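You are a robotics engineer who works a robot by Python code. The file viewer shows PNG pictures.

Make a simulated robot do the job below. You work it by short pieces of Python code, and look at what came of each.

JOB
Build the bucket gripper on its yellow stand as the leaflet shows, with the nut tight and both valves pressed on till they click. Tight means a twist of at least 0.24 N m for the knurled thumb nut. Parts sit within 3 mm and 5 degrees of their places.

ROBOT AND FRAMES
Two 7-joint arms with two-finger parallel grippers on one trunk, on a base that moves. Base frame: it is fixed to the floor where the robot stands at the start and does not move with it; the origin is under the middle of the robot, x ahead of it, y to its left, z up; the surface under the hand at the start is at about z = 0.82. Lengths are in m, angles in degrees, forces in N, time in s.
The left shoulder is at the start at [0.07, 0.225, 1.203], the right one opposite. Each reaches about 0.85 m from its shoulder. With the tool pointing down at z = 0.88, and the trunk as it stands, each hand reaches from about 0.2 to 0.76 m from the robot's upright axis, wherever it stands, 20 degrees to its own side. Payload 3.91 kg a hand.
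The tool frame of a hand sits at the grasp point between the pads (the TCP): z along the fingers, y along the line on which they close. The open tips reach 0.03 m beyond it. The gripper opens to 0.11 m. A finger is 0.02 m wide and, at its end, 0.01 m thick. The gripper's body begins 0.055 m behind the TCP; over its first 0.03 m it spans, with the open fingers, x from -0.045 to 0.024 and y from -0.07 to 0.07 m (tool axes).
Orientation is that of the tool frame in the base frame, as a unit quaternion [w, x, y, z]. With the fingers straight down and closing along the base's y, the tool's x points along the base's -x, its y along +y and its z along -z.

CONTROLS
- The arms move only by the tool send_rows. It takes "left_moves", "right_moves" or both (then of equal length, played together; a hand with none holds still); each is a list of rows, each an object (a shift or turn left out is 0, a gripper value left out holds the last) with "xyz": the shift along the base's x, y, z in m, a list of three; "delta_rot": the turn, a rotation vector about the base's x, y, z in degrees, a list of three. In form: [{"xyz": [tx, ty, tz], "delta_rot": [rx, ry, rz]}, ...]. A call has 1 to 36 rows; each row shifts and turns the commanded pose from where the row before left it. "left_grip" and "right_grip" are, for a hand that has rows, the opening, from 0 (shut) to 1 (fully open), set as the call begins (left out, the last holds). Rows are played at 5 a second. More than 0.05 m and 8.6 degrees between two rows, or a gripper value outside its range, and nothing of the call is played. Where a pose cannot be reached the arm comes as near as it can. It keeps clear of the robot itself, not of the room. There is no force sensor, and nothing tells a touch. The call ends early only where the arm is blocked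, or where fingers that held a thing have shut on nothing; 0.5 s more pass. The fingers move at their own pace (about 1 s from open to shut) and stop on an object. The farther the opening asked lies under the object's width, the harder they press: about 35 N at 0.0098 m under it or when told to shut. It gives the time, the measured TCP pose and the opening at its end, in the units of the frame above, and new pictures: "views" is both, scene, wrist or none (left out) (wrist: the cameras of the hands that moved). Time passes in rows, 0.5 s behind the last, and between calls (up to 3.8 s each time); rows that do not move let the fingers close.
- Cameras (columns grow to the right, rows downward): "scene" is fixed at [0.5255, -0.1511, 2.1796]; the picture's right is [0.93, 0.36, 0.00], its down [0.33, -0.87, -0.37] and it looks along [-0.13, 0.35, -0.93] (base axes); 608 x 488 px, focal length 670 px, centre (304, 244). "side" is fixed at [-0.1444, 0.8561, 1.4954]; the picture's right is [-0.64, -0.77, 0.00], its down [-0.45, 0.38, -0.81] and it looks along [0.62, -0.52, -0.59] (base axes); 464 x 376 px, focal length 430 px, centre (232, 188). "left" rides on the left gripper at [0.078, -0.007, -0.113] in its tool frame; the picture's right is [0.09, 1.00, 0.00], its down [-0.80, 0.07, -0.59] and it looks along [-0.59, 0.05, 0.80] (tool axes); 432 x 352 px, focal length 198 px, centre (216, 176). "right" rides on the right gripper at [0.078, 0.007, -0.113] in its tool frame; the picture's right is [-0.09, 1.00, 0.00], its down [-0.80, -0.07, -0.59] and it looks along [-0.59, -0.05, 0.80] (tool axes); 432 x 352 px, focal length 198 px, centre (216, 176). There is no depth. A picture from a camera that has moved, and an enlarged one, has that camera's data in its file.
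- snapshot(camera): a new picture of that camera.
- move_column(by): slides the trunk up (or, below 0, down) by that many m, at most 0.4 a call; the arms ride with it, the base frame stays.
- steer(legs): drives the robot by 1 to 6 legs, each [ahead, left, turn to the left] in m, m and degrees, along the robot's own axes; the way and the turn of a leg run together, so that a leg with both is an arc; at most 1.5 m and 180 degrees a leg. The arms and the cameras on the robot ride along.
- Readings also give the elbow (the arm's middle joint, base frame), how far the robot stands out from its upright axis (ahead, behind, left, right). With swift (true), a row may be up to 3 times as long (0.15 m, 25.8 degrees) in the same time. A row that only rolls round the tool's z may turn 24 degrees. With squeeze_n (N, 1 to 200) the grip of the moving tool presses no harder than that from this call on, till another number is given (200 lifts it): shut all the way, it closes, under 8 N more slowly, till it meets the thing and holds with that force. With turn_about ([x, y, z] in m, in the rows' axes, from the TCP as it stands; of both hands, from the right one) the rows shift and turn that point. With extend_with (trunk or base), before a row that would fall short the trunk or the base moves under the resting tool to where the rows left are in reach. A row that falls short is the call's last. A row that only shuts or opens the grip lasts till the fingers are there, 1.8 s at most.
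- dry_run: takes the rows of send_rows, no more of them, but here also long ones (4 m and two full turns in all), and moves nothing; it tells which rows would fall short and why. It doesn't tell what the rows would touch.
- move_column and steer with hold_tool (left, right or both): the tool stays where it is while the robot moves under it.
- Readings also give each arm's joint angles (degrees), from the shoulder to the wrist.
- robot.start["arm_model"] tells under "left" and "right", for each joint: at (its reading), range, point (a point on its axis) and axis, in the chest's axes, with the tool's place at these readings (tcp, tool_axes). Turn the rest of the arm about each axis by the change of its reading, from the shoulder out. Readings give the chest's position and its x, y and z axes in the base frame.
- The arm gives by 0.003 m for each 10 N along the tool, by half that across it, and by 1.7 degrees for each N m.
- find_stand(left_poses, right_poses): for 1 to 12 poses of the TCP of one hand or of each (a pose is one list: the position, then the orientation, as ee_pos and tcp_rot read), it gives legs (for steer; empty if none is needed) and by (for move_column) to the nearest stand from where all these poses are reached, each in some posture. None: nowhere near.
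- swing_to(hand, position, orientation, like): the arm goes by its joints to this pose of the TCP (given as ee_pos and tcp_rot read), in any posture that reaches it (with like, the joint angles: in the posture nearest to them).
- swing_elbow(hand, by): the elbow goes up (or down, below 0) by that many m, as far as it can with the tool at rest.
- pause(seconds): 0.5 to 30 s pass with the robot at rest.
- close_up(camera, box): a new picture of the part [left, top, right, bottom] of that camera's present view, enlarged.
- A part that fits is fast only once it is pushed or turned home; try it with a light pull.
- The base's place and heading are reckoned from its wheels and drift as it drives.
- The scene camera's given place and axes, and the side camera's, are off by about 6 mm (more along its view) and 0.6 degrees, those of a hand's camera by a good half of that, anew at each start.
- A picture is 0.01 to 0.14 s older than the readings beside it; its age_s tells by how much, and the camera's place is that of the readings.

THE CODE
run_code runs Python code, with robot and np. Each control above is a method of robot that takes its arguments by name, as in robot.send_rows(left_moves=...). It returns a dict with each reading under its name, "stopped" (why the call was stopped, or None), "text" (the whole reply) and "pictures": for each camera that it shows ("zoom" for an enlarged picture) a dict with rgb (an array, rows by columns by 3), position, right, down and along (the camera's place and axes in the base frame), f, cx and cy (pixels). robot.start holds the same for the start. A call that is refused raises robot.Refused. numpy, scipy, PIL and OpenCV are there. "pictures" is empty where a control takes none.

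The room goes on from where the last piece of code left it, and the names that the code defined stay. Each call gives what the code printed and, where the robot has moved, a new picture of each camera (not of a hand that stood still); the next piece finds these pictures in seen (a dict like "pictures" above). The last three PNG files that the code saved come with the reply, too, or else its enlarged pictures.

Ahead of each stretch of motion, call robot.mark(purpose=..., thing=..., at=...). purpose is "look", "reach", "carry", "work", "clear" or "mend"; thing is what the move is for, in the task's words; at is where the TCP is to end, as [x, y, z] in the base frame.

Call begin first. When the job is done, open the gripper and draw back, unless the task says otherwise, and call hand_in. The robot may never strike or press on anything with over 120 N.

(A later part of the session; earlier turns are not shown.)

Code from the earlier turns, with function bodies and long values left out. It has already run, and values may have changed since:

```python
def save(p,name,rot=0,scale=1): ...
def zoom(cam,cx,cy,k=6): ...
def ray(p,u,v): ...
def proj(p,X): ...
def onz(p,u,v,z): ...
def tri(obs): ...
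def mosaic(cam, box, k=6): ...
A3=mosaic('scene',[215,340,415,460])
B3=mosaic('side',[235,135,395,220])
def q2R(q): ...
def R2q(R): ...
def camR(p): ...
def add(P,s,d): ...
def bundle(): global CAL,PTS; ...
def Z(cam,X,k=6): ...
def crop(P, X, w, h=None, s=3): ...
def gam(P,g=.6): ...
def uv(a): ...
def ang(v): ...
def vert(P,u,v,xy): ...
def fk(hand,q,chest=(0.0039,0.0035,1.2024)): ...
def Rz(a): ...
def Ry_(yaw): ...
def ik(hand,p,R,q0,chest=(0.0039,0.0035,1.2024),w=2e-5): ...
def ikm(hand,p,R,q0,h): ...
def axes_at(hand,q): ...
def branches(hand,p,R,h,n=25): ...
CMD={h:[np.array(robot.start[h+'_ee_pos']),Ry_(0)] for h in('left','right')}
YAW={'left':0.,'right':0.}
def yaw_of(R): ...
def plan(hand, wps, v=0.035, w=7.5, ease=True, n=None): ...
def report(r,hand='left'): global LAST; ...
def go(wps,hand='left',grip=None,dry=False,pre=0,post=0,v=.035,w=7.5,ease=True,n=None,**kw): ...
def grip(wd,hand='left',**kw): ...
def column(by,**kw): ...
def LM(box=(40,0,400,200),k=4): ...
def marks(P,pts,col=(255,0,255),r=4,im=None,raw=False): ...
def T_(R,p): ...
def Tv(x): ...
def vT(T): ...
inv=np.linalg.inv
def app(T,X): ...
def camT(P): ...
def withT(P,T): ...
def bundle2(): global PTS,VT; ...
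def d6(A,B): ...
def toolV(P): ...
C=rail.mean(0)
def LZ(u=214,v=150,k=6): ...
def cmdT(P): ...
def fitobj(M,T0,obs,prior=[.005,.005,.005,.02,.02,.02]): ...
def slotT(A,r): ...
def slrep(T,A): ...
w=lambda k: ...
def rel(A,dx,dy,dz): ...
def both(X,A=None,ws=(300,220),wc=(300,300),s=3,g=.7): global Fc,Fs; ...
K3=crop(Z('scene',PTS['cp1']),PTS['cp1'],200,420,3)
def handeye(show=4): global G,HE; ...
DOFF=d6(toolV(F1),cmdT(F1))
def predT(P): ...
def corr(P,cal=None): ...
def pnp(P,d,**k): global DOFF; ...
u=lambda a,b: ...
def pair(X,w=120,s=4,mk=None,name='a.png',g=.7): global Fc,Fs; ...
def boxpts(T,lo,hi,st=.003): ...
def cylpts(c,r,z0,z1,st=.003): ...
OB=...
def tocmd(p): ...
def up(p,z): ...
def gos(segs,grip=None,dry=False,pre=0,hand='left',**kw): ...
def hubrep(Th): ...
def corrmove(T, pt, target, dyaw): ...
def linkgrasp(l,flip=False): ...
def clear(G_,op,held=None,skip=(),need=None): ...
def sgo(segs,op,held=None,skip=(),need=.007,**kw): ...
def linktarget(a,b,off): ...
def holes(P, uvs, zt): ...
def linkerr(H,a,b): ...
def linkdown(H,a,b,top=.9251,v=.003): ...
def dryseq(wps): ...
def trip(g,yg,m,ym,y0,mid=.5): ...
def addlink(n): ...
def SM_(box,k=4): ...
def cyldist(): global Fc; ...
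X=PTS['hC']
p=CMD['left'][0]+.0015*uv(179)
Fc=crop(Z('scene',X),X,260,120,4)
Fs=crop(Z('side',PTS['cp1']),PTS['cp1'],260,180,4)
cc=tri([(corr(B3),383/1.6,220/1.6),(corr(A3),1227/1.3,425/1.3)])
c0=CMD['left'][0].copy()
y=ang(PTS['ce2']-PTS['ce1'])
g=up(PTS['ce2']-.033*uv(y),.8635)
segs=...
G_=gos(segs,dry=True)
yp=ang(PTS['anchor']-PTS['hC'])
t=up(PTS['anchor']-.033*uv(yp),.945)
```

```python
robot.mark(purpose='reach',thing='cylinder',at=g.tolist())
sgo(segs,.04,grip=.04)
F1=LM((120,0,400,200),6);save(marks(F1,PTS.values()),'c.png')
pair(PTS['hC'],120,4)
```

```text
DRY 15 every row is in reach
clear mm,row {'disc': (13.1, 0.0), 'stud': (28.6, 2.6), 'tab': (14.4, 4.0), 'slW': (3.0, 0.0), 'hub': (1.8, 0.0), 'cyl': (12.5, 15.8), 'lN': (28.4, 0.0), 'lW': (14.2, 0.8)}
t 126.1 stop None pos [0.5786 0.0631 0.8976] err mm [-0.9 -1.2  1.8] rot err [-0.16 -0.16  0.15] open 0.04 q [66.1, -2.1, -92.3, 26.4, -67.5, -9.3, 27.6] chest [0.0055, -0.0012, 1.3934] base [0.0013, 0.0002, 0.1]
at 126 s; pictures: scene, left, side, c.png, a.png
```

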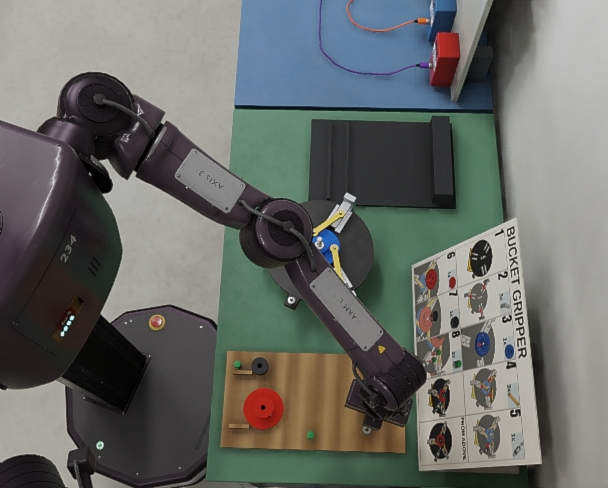

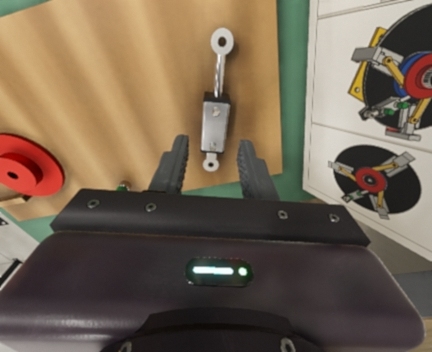

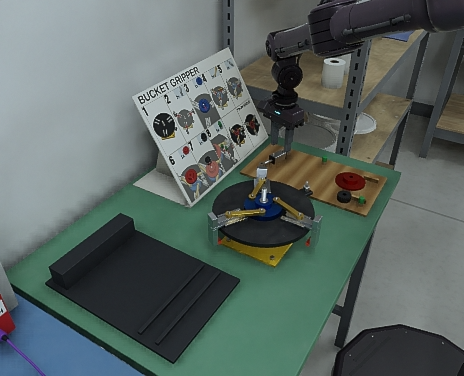

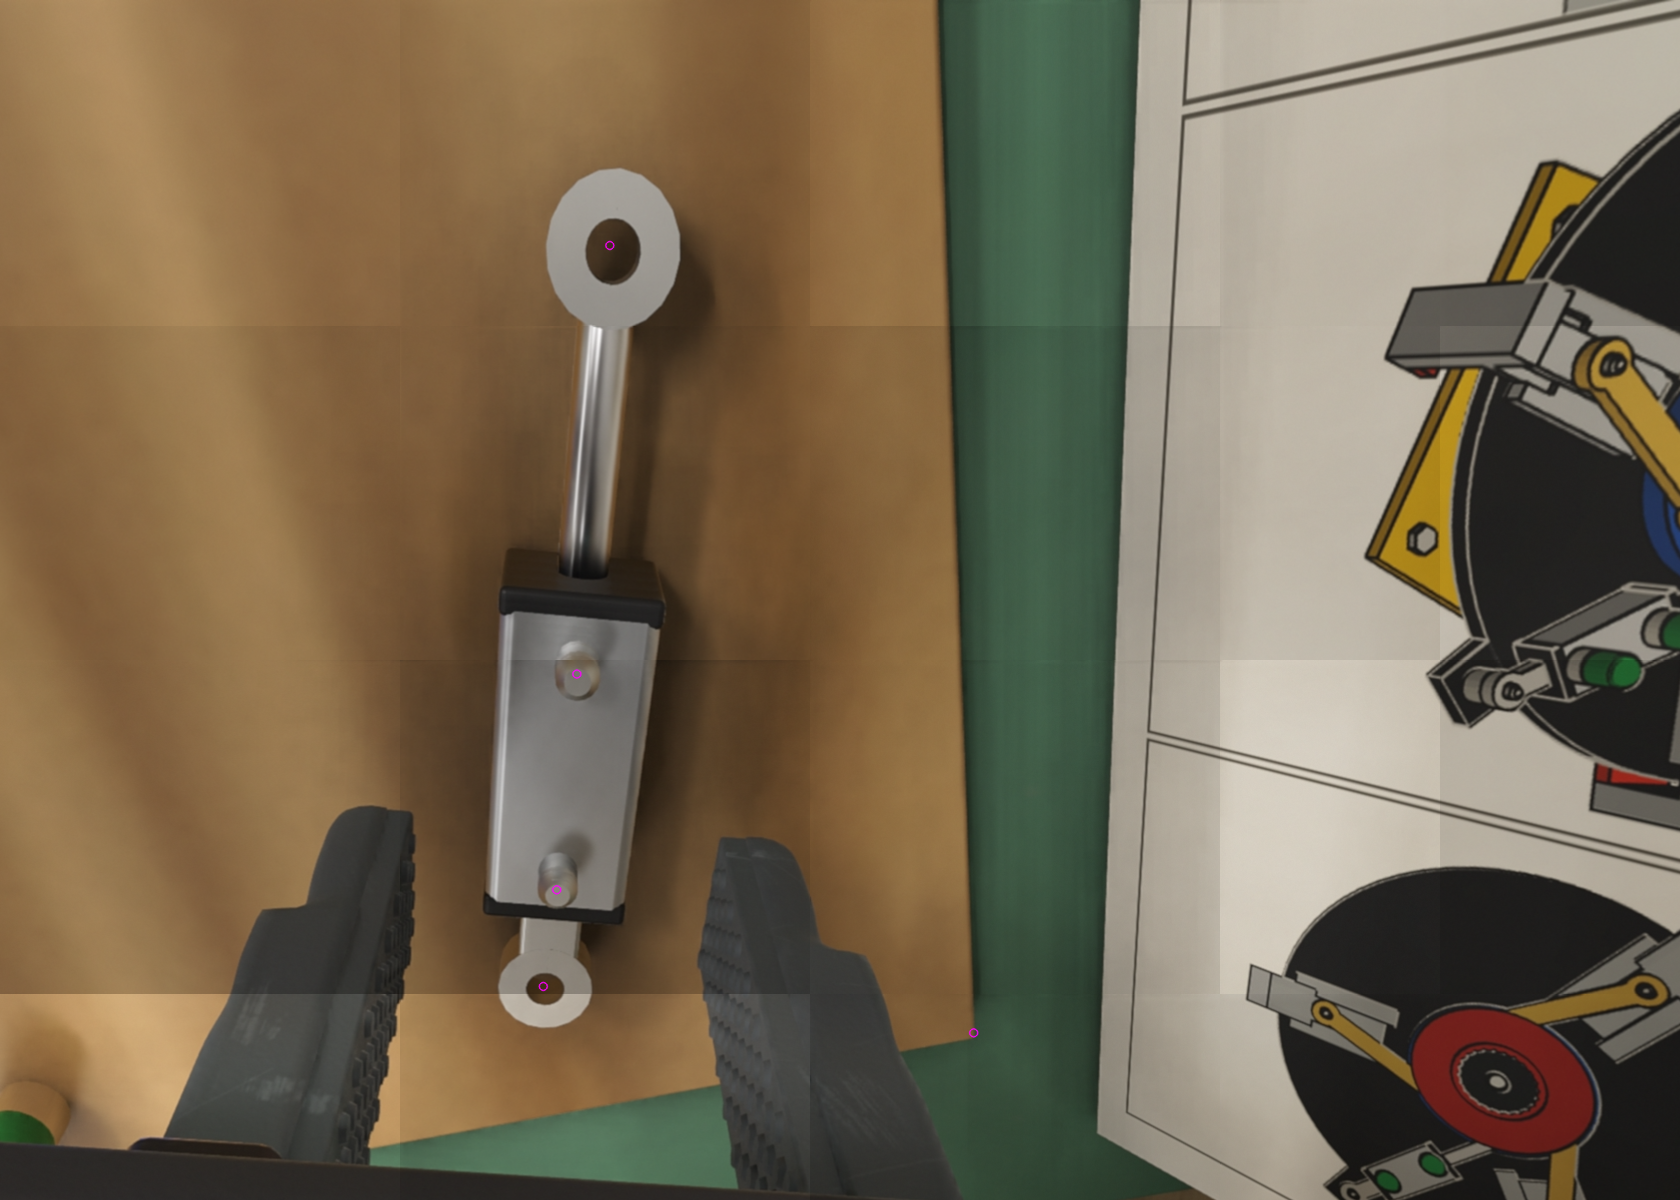

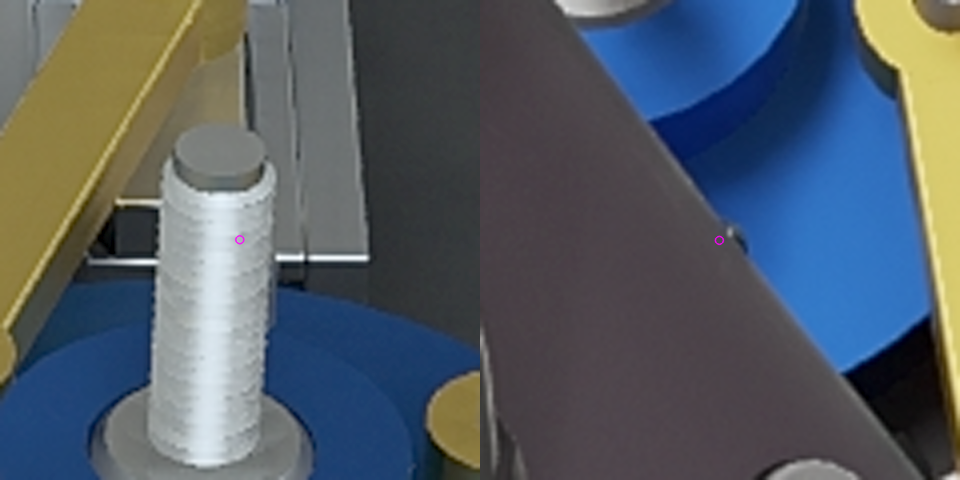

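```python
T=pnp(F1,dict(ce1=(613,252),ce2=(545,989),cp1=(577,682),cp2=(557.5,895),b3=(974,1038)))
sgo([([(tocmd(g)+[0,0,.022],y-DOFF[5]),(tocmd(g),y-DOFF[5])],.012)],.04,skip=('cyl',))
grip(0)
F1=LM((150,0,330,200),5);save(marks(F1,PTS.values()),'c.png')
```

```text
pnp res [-0.7  0.5 -0.9  1.7  1.3 -1.8  0.2  0.1  0.1 -0.5]
tool [0.5792 0.0648 0.8979] vis-cmd [-0.36  0.55  2.12 -0.16 -0.09  0.1 ] vis-camread [ 0.26  1.14 -0.13 -0.02  0.05  0.07] vis-read [ 0.57  1.74  0.33  0.    0.07 -0.05]
DRY 5 every row is in reach
clear mm,row {}
t 127.8 stop None pos [0.5794 0.0627 0.8624] err mm [ 0.3 -1.7  1. ] rot err [-0.16 -0.    0.25] open 0.04 q [64.9, -12.7, -124.4, 12.8, -57.8, 19.4, 39.2] chest [0.0061, -0.0011, 1.3931] base [0.0013, 0.0002, 0.1]
t 128.8 stop None pos [0.579  0.0626 0.8625] err mm [-0.1 -1.8  1.1] rot err [-0.08  0.08  0.09] open 0.0213 q [64.8, -12.9, -124.9, 12.6, -57.7, 19.8, 39.5] chest [0.0058, -0.0012, 1.3931] base [0.0013, 0.0002, 0.1]
at 129 s; pictures: scene, left, side, c.png
```

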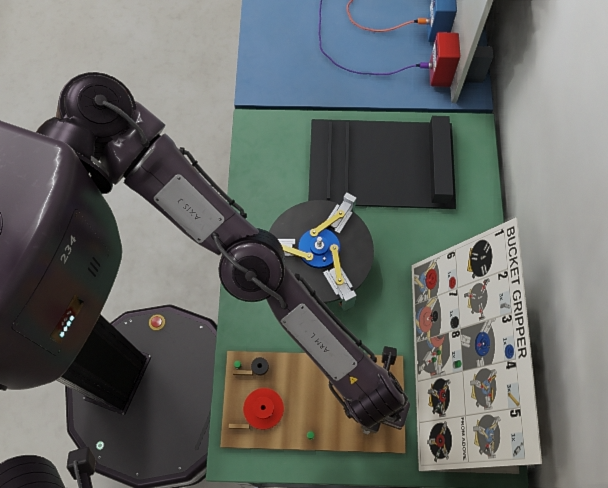

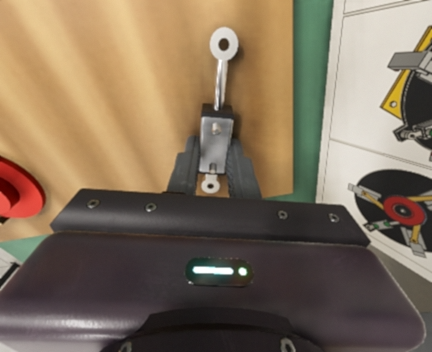

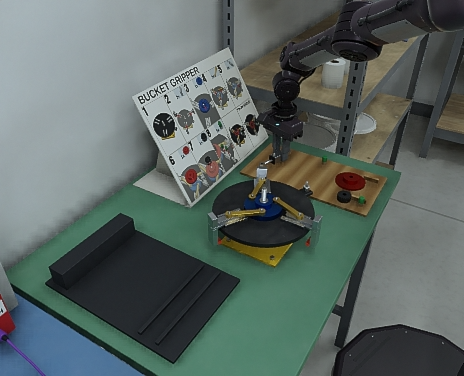

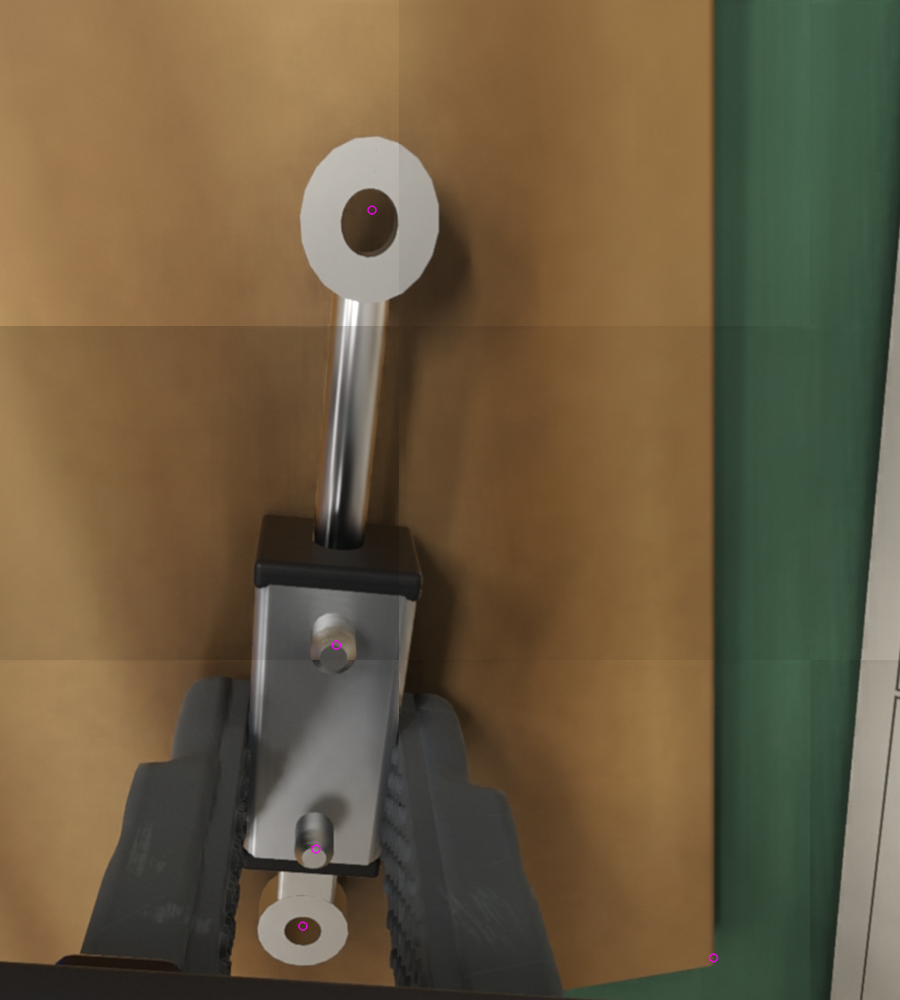

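```python
T=pnp(F1,dict(ce1=(369.5,223),ce2=(302.5,931),cp1=(333.5,659),cp2=(314,858.5),b3=(714,965)),he=False)
LZT=app(inv(T),[PTS['ce1'],PTS['ce2']]);print(LZT)
CYL=app(inv(T),[PTS[k] for k in('ce1','ce2','cp1','cp2')])
t,y=linktarget('hC','anchor',LZT[:,0].mean());t[2]=.9408+LZT[:,2].mean()
heldC=np.vstack([boxpts(np.eye(4),[LZT[1,0]-.008,-.008,.02],[LZT[0,0]+.008,.008,.029]),boxpts(np.eye(4),[-.017,-.011,.013],[.034,.011,.036])])
OB.pop('cyl');c0=CMD['left'][0].copy()
robot.mark(purpose='carry',thing='cylinder',at=up(t,.9455).tolist())
sgo([([(c0+[-.014,.006,.05],YAW['left']),([.47,.14,.982],-98),(tocmd(t)+[.01,-.01,.018],y+1),(tocmd(t),y)],.028)],.022,heldC,need=.005)
for k in('ce1','ce2','cp1','cp2'): PTS.pop(k)
F1=LM((80,0,340,200),6);save(marks(F1,PTS.values()),'c.png')
pair(up((PTS['hC']+PTS['anchor'])/2,.932),340,3,mk=[PTS['hC'],PTS['anchor']])
```

```text
pnp res [-0.2  0.2 -0.4  2.9  0.8 -2.4  0.3  0.2 -0.9 -0.3]
tool [0.5792 0.0647 0.8629] vis-cmd [ 0.04  0.28  1.47 -0.24  0.2  -0.  ] vis-camread [ 1.55  2.61 -0.21 -0.14 -0.1  -0.14] vis-read [ 0.19  2.07  0.35 -0.16  0.12 -0.09]
[[ 0.0723 -0.0005  0.0193]
 [-0.0326 -0.0003  0.0196]]
DRY 14 every row is in reach
clear mm,row {'disc': (18.8, 14.8), 'stud': (10.1, 14.8), 'tab': (1.4, 14.8), 'slS': (18.6, 14.8), 'hub': (1.5, 14.8), 'lS': (9.5, 14.8), 'lW': (18.2, 14.8)}
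t 132.6 stop None pos [0.3691 0.2355 0.9588] err mm [-1.4 -0.7  0. ] rot err [0.03 0.16 0.35] open 0.0213 q [81.4, 55.7, -115.0, 112.9, -61.6, -16.5, 36.1] chest [0.0048, 0.0002, 1.3935] base [0.0013, 0.0002, 0.1]
at 133 s; pictures: scene, left, side, c.png
```

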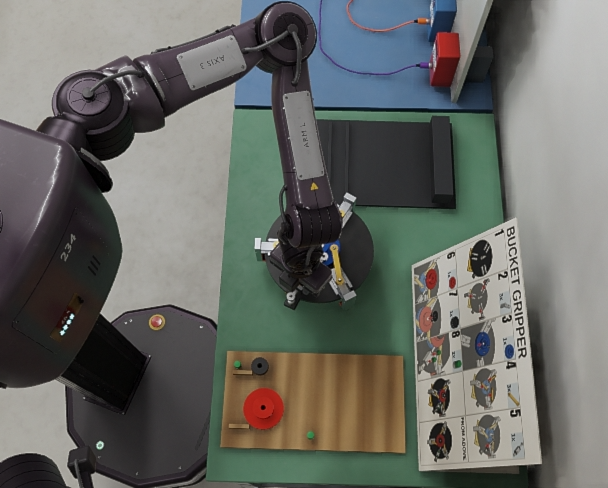

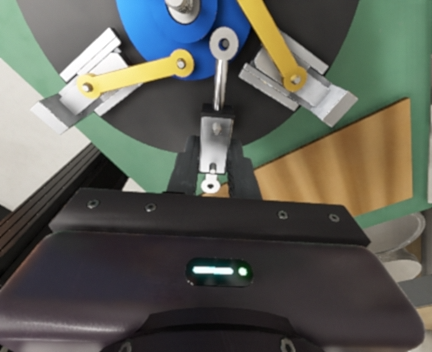

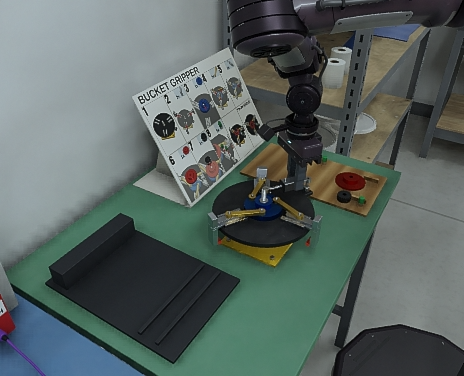

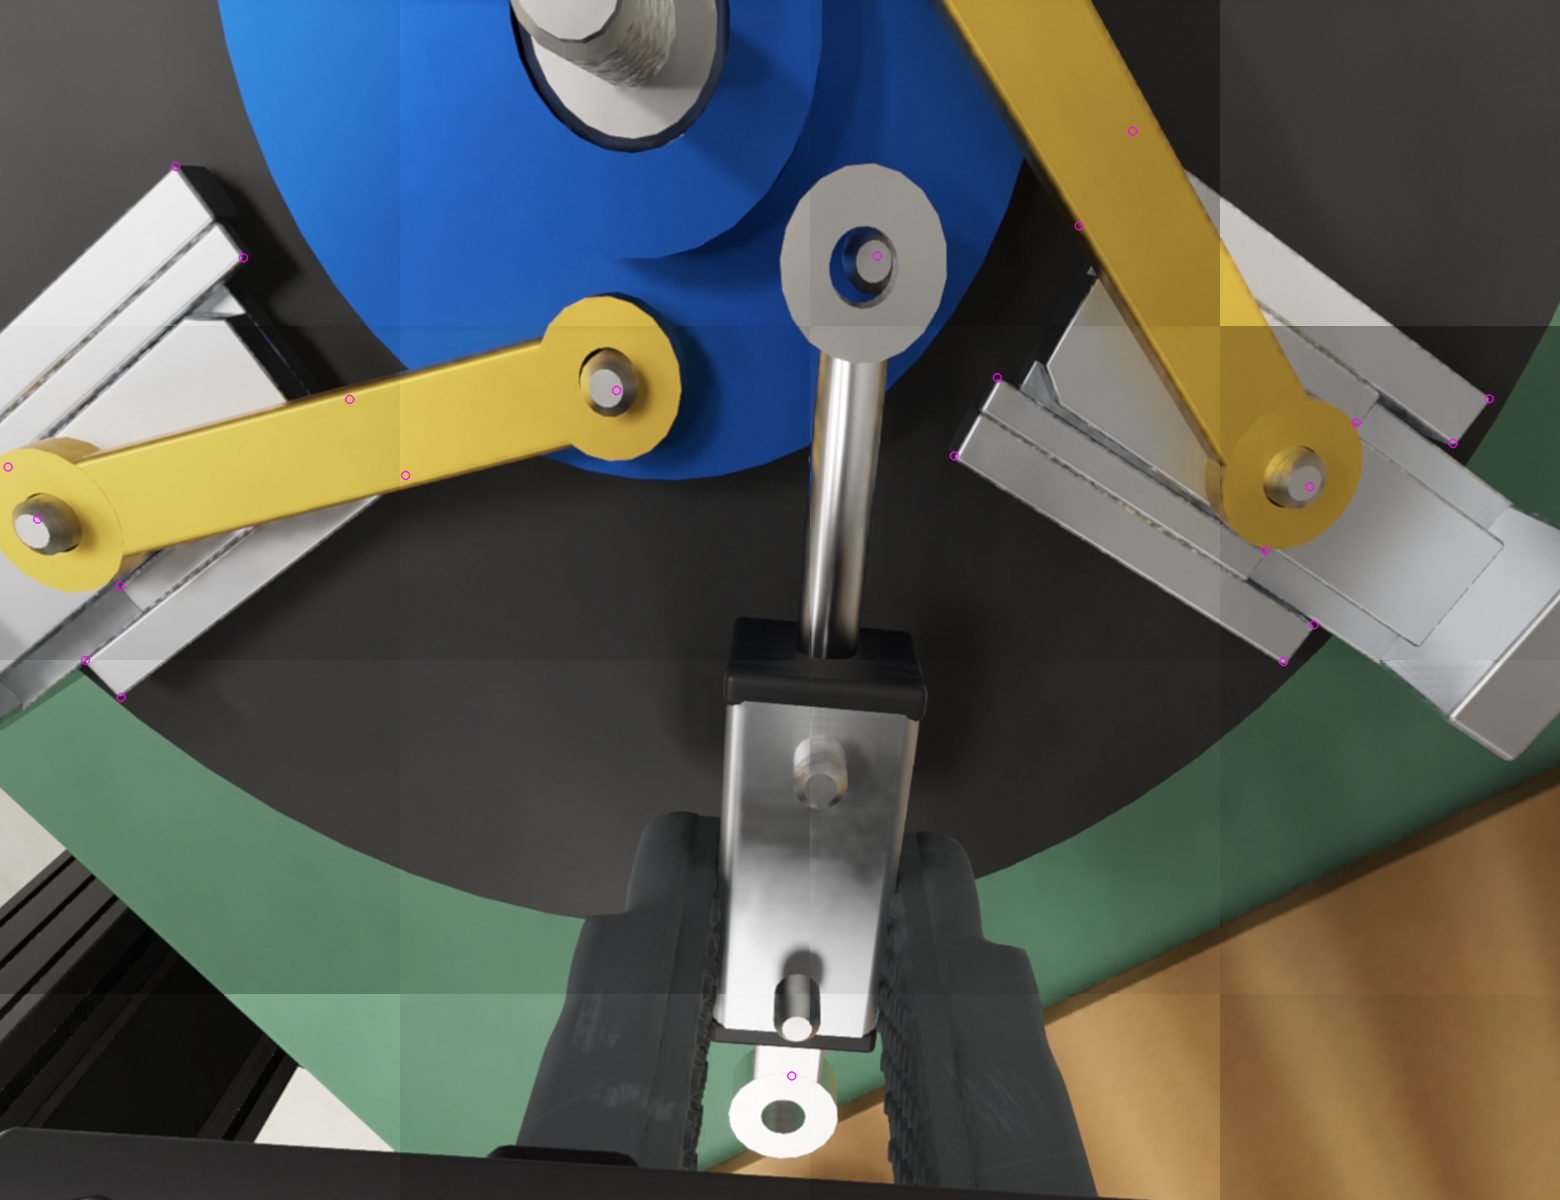

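```python
T=pnp(F1,dict(Wp_io=(175,167),Wp_li=(243,258),Wm_oi=(84,661),Wm_oo=(120,698),Sa_li=(998,379),Sa_io=(955,456),Sa_oo=(1283,662),Sa_oi=(1314,625),Sb_oo=(1491,399),Sb_oi=(1454,443)))
for k,q in(('hC',(873.5,261)),('hW',(606,387)),('pW',(33,528)),('pS',(1304,483))):
    n=onz(corr(F1),*q,.9294);print(k,(n-PTS[k])*1000,np.linalg.norm((n-C)[:2]),ang(n-C));PTS[k]=n
H=holes(F1,[(863.5,268),(783,1117)],LZT[:,2]);linkerr(H,'hC','anchor')
pair(up((PTS['hC']+PTS['anchor'])/2,.932),300,3,mk=[PTS['hC'],PTS['anchor']]+list(H))
```

```text
pnp res [-0.2 -0.6 -0.3  0.   0.6  0.1  0.4  0.2 -0.3 -1.1 -0.3  0.3  1.3 -0.   0.6  0.2 -0.9  0.1 -0.2  0.8]
tool [0.3694 0.2367 0.9598] vis-cmd [-1.07  0.44  1.08 -0.11  0.14  0.19] vis-camread [ 2.38 -0.34  0.02 -0.06 -0.17 -0.11] vis-read [ 0.31  1.18  1.03 -0.13 -0.02 -0.16]
hC [-0.5052 -0.306   0.    ] 0.03035016963244901 -50.967142051592326
hW [-1.0075  0.6122  0.    ] 0.03032707173317045 -111.60010318982236
pW [-0.9287 -0.6704  0.    ] 0.0840799267146489 -161.2821670890388
pS [-0.6729  0.5554 -0.2392] 0.08305977902208721 -41.32729897336833
near [ 0.19 -1.43 10.98] far [-0.85 -1.29 10.94] len 0.1043 dyaw 0.08
at 133 s; pictures: a.png
```

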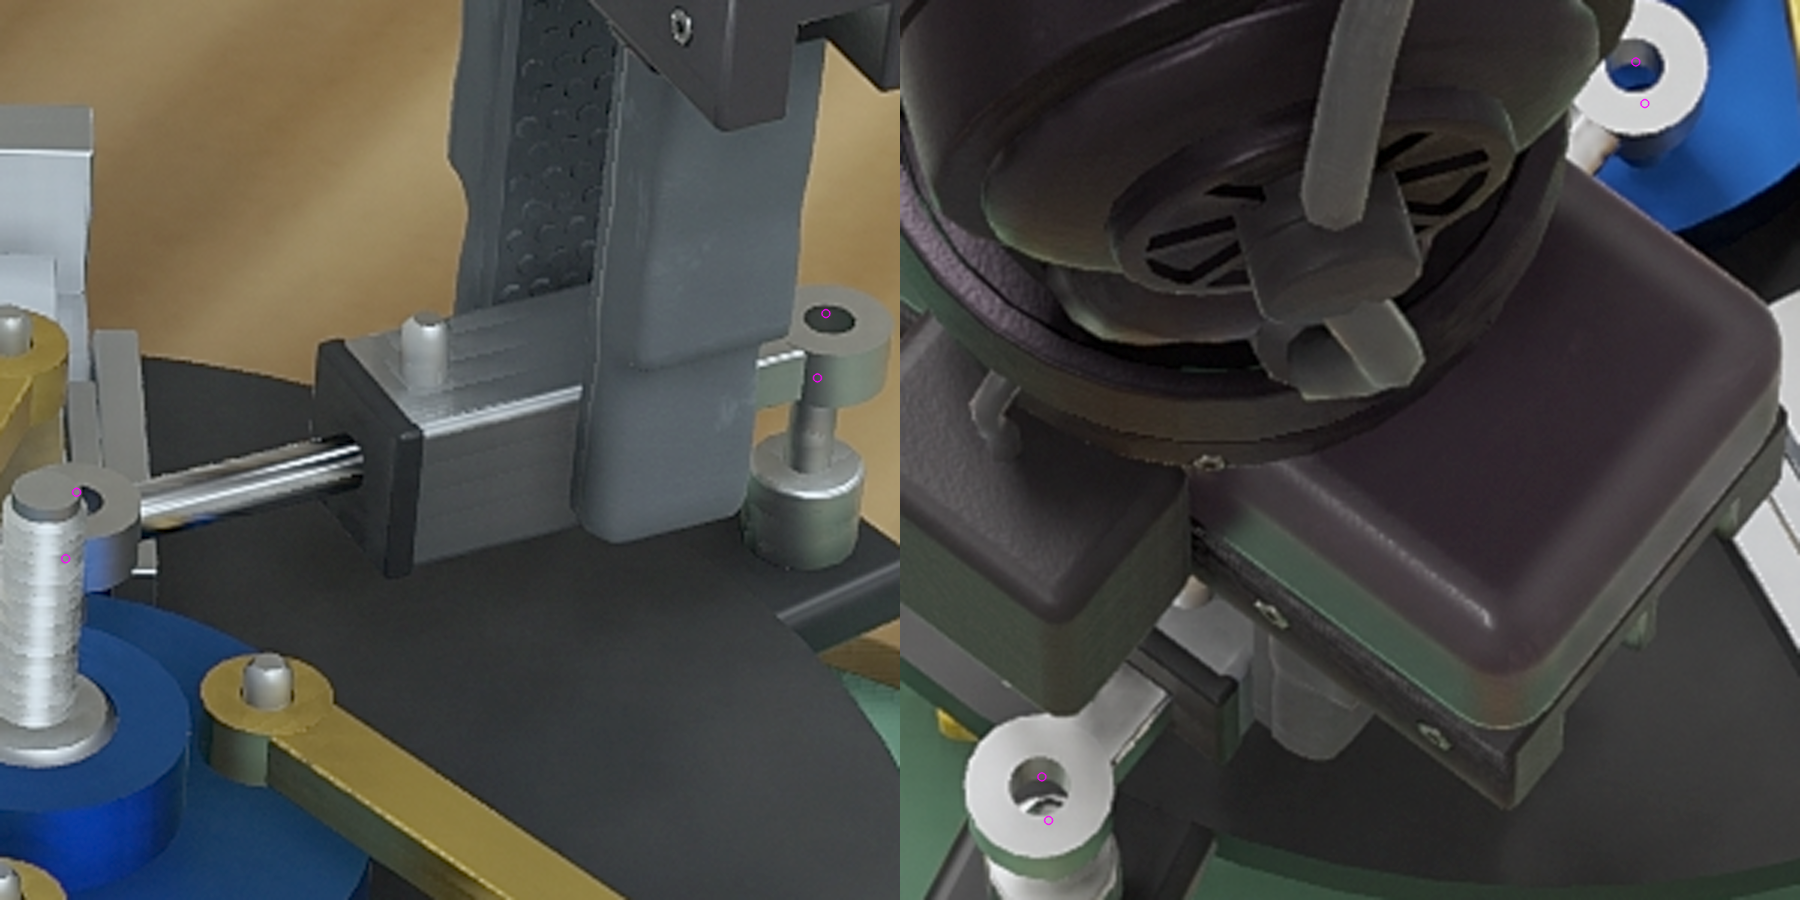

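```python
a=tri([(corr(F1),863.5,268),(corr(Fs),78,499),(corr(Fc),1636,66)]);b=tri([(corr(F1),783,1117),(corr(Fs),829.5,320),(corr(Fc),1039,786)]);print(a[1],b[1]);linkerr([a[0],b[0]],'hC','anchor')
assert max(a[1]+b[1])<.0004
linkdown([a[0],b[0]],'hC','anchor')
F1=LM((130,0,300,200),5);save(marks(F1,[PTS[k] for k in('hC','hW','anchor')]),'c.png')
pair(up((PTS['hC']+PTS['anchor'])/2,.925),300,2,mk=[PTS['hC'],PTS['anchor']])
```

```text
[np.float64(5.786110940233504e-05), np.float64(0.0001370151239042727), np.float64(8.278482563643014e-05)] [np.float64(0.00013308014372838119), np.float64(9.835224934966526e-05), np.float64(7.10860692382366e-05)]
near [ 0.29 -1.4   9.94] far [-0.09 -1.2   9.82] len 0.1049 dyaw 0.11
t 134.1 stop None pos [0.3689 0.235  0.9459] err mm [-2.8 -0.9  1.3] rot err [-0.11  0.35  0.05] open 0.0213 q [79.8, 54.6, -115.3, 110.6, -59.9, -16.7, 34.5] chest [0.0039, 0.001, 1.3945] base [0.0013, 0.0002, 0.1]
at 134 s; pictures: scene, left, side, c.png, a.png
```

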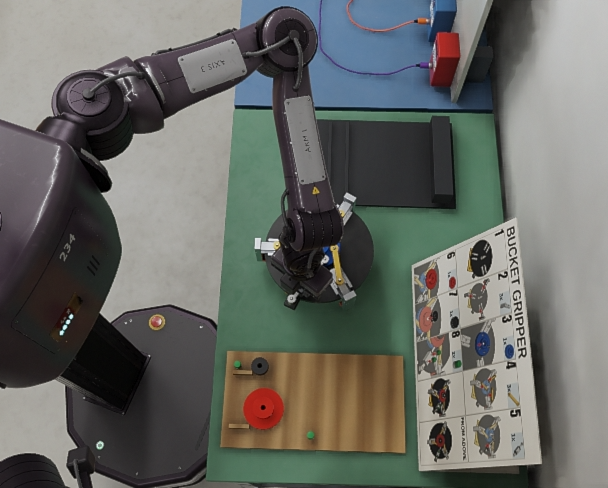

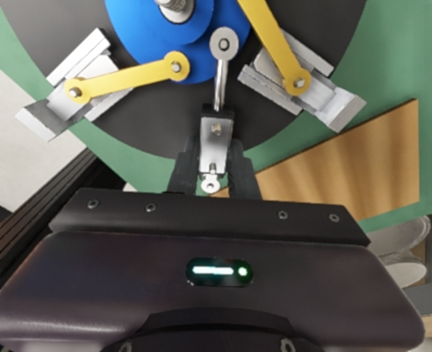

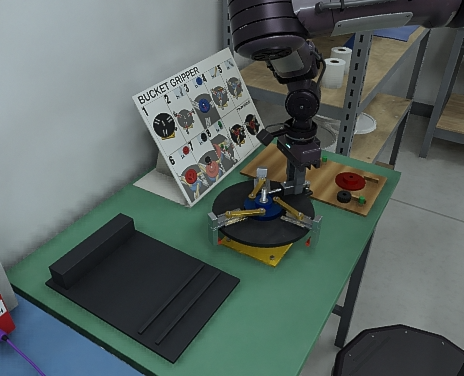

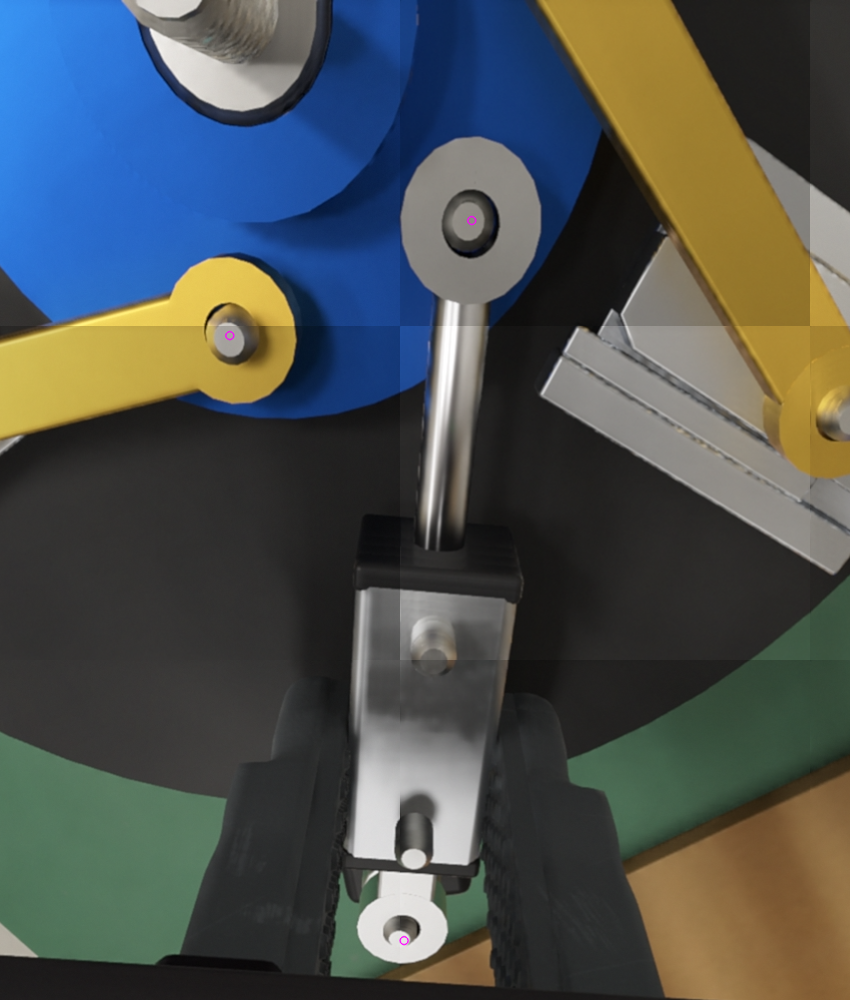

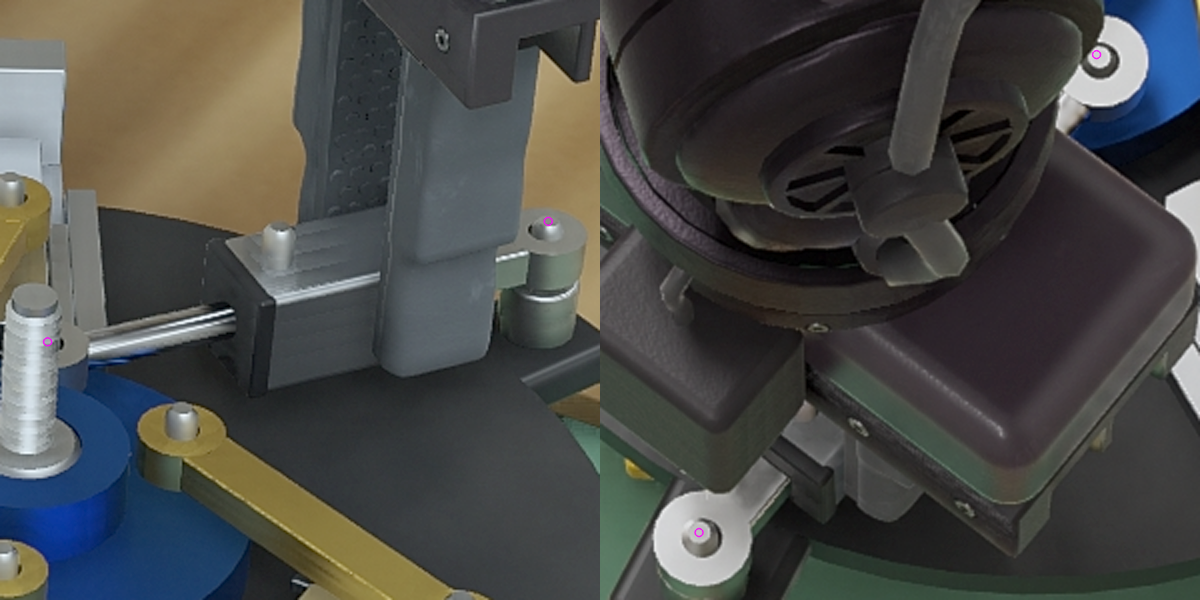

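```python
go([(CMD['left'][0]+[-.0003,0,-.0016],YAW['left'])],n=2)
c0=CMD['left'][0].copy()
robot.mark(purpose='clear',thing='cylinder',at=(c0+[0,0,.035]).tolist())
grip(.058)
Tc=T_(Rz(ang(PTS['anchor']-PTS['hC'])),up(PTS['hC'],0))
OB['cyl']=np.vstack([boxpts(Tc,[-.008,-.008,.917],[.113,.008,.926]),boxpts(Tc,[.038,-.011,.91],[.088,.011,.933]),boxpts(Tc,[.044,-.003,.93],[.082,.003,.9395])])
pair(up((PTS['hC']+PTS['anchor'])/2,.925),300,2,mk=[PTS['hC'],PTS['anchor']])
X=(PTS['red']+PTS['nut'])/2-[0,0,.006];Fs=crop(Z('side',X),X,260,260,4);save(gam(Fs),'b.png')
g=up(PTS['red'],.866)
for yg,ym in((-108,-108),(-90,-60),(-60,-30),(-70,0)):
    print(yg,ym,dryseq([(up(c0,.978),-108),(up(g,.92),yg),(g,yg),(up(g,.92),yg),([.38,.16,1.0],(yg+ym)/2),(up(C,1.01),ym),(up(C,.967),ym),(up(C,1.0),ym)]))
```

```text
t 134.7 stop None pos [0.3692 0.2357 0.9449] err mm [-2.2 -0.2  1.9] rot err [-0.11  0.35 -0.11] open 0.0213 q [79.6, 54.5, -115.4, 110.5, -59.7, -16.9, 34.3] chest [0.0042, -0.0006, 1.3944] base [0.0013, 0.0002, 0.1]
t 135.7 stop None pos [0.3695 0.2336 0.9441] err mm [-1.9 -2.3  1.1] rot err [ 0.16 -0.03  0.05] open 0.0582 q [79.4, 54.5, -115.5, 110.8, -59.4, -17.6, 34.5] chest [0.0043, -0.0006, 1.3944] base [0.0013, 0.0002, 0.1]
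-108 -108 every row is in reach
-90 -60 every row is in reach
-60 -30 every row is in reach
-70 0 every row is in reach
at 136 s; pictures: scene, left, side, a.png, b.png
```

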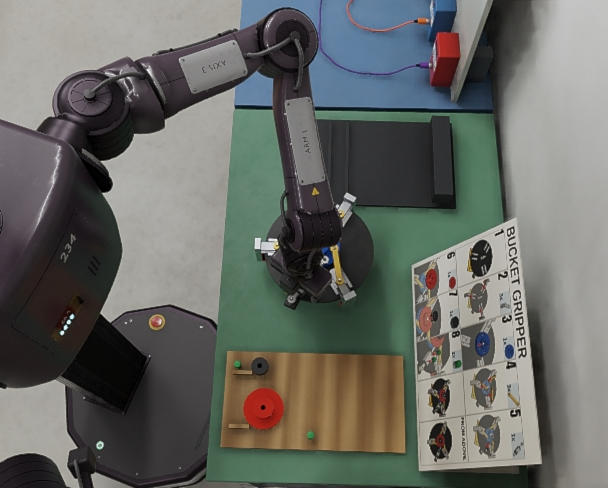

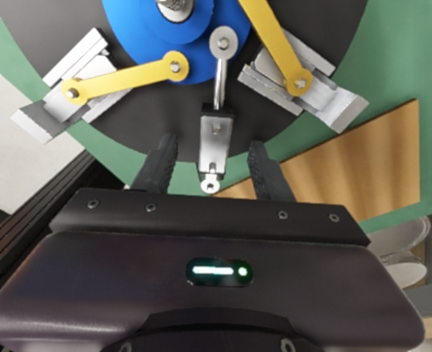

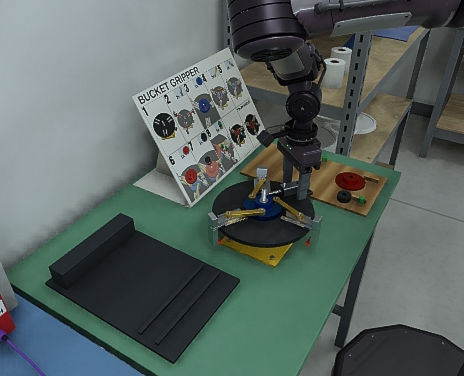

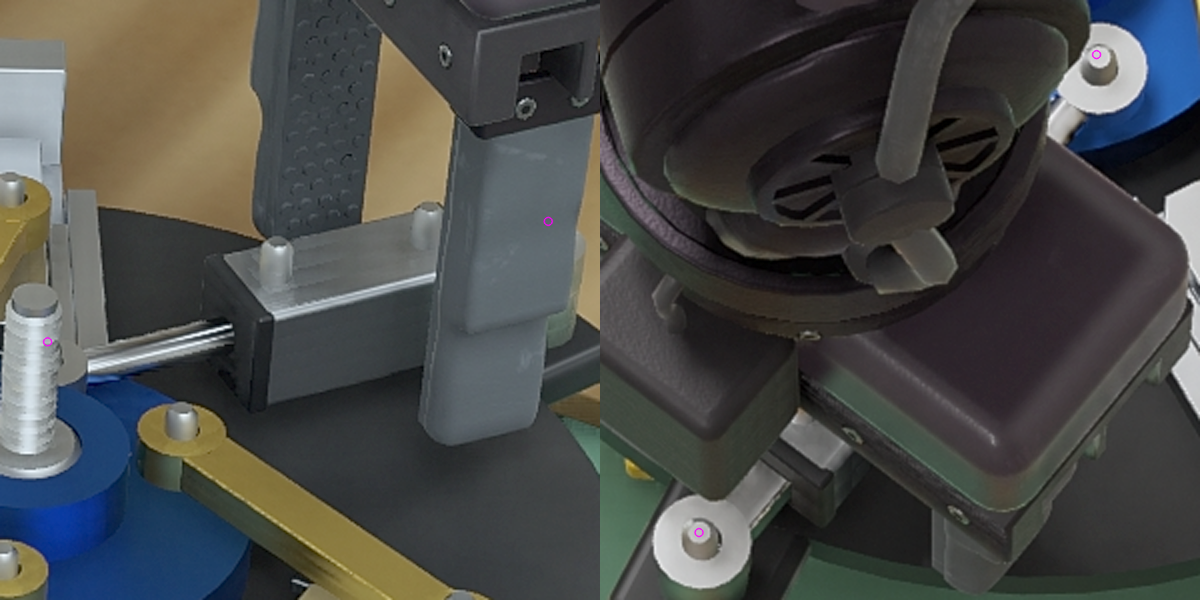

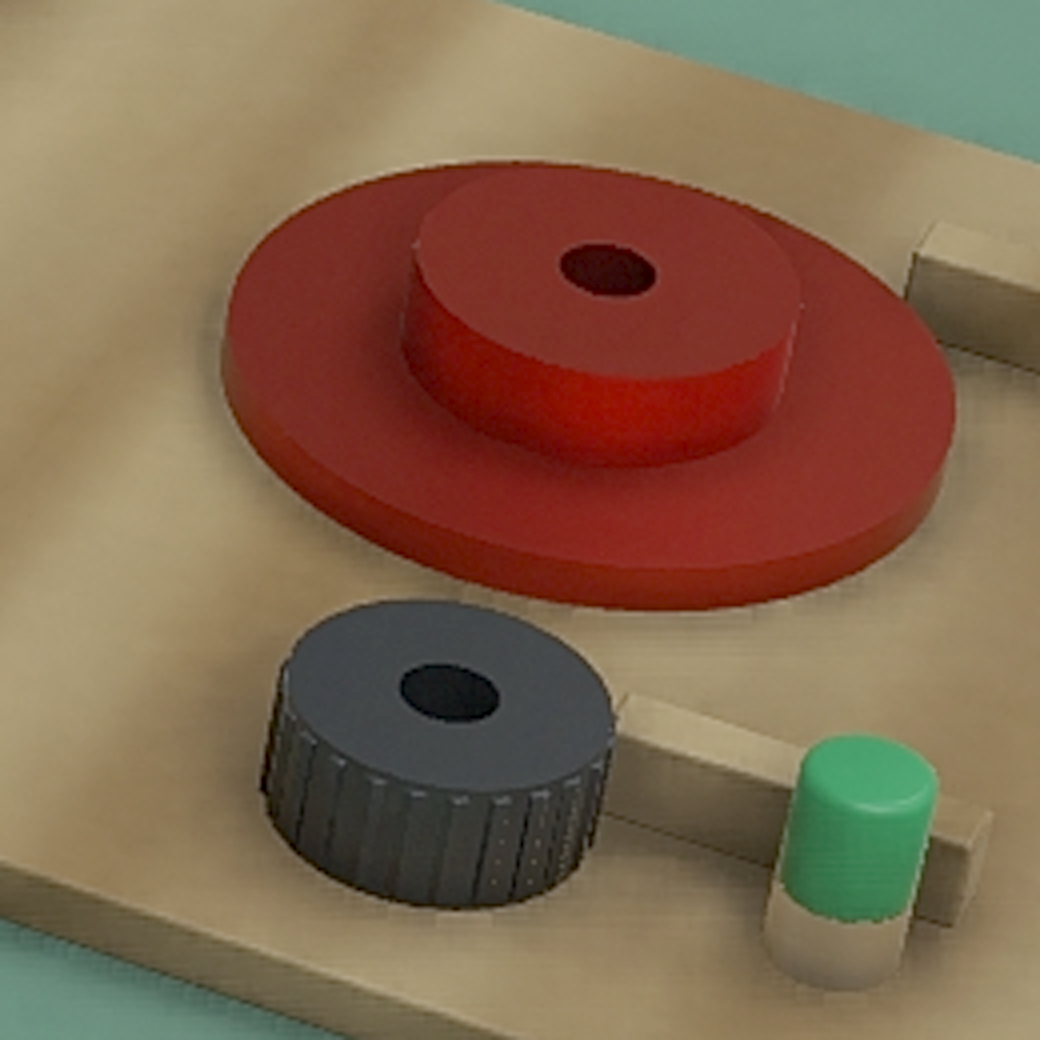

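```python
print('red',vert(Fs,608,270,PTS['red']),vert(Fs,595,355,PTS['red']),'nut',vert(Fs,449,692,PTS['nut']),vert(Fs,431,804,PTS['nut']),'v1',vert(Fs,869,775,PTS['v1']),vert(Fs,834,945,PTS['v1']))
A3['cam']='scene'
STR=[tri([(corr(Fs),*a),(corr(A3),b[0]/1.3,b[1]/1.3)])[0] for a,b in(((993,814),(137,263)),((972,850),(139,235)),((626,692),(290,268)))];print(STR)
DOFF[:3]=[-.7,0,1.5]
robot.mark(purpose='reach',thing='red cap',at=g.tolist())
sgo([([(c0+[-.003,-.01,.03],-108),([.365,.13,.97],-102),(tocmd(g)+[0,.002,.024],-90)],.032)],.058)
F1=LM((60,0,340,200),6);save(marks(F1,PTS.values()),'c.png')
```

```text
red (0.8458, 0.0002) (0.8344, 0.0006) nut (0.8439, 0.0003) (0.8291, 0.0007) v1 (0.851, 0.0001) (0.8289, 0.0005)
[array([0.2932, 0.043 , 0.8385]), array([0.2909, 0.0498, 0.8385]), array([0.3307, 0.0554, 0.8387])]
DRY 11 every row is in reach
clear mm,row {'disc': (9.1, 0.0), 'tab': (18.4, 0.0), 'slS': (29.5, 0.0), 'red': (13.5, 11.8), 'cyl': (16.9, 1.8)}
t 138.8 stop None pos [0.3743 0.0029 0.8868] err mm [-2.1 -0.8 -1.7] rot err [0.16 0.16 0.16] open 0.0582 q [66.6, 11.2, -108.2, 84.5, -65.0, -20.7, 72.5] chest [0.0055, -0.0015, 1.3934] base [0.0013, 0.0002, 0.1]
at 139 s; pictures: scene, left, side, c.png
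```

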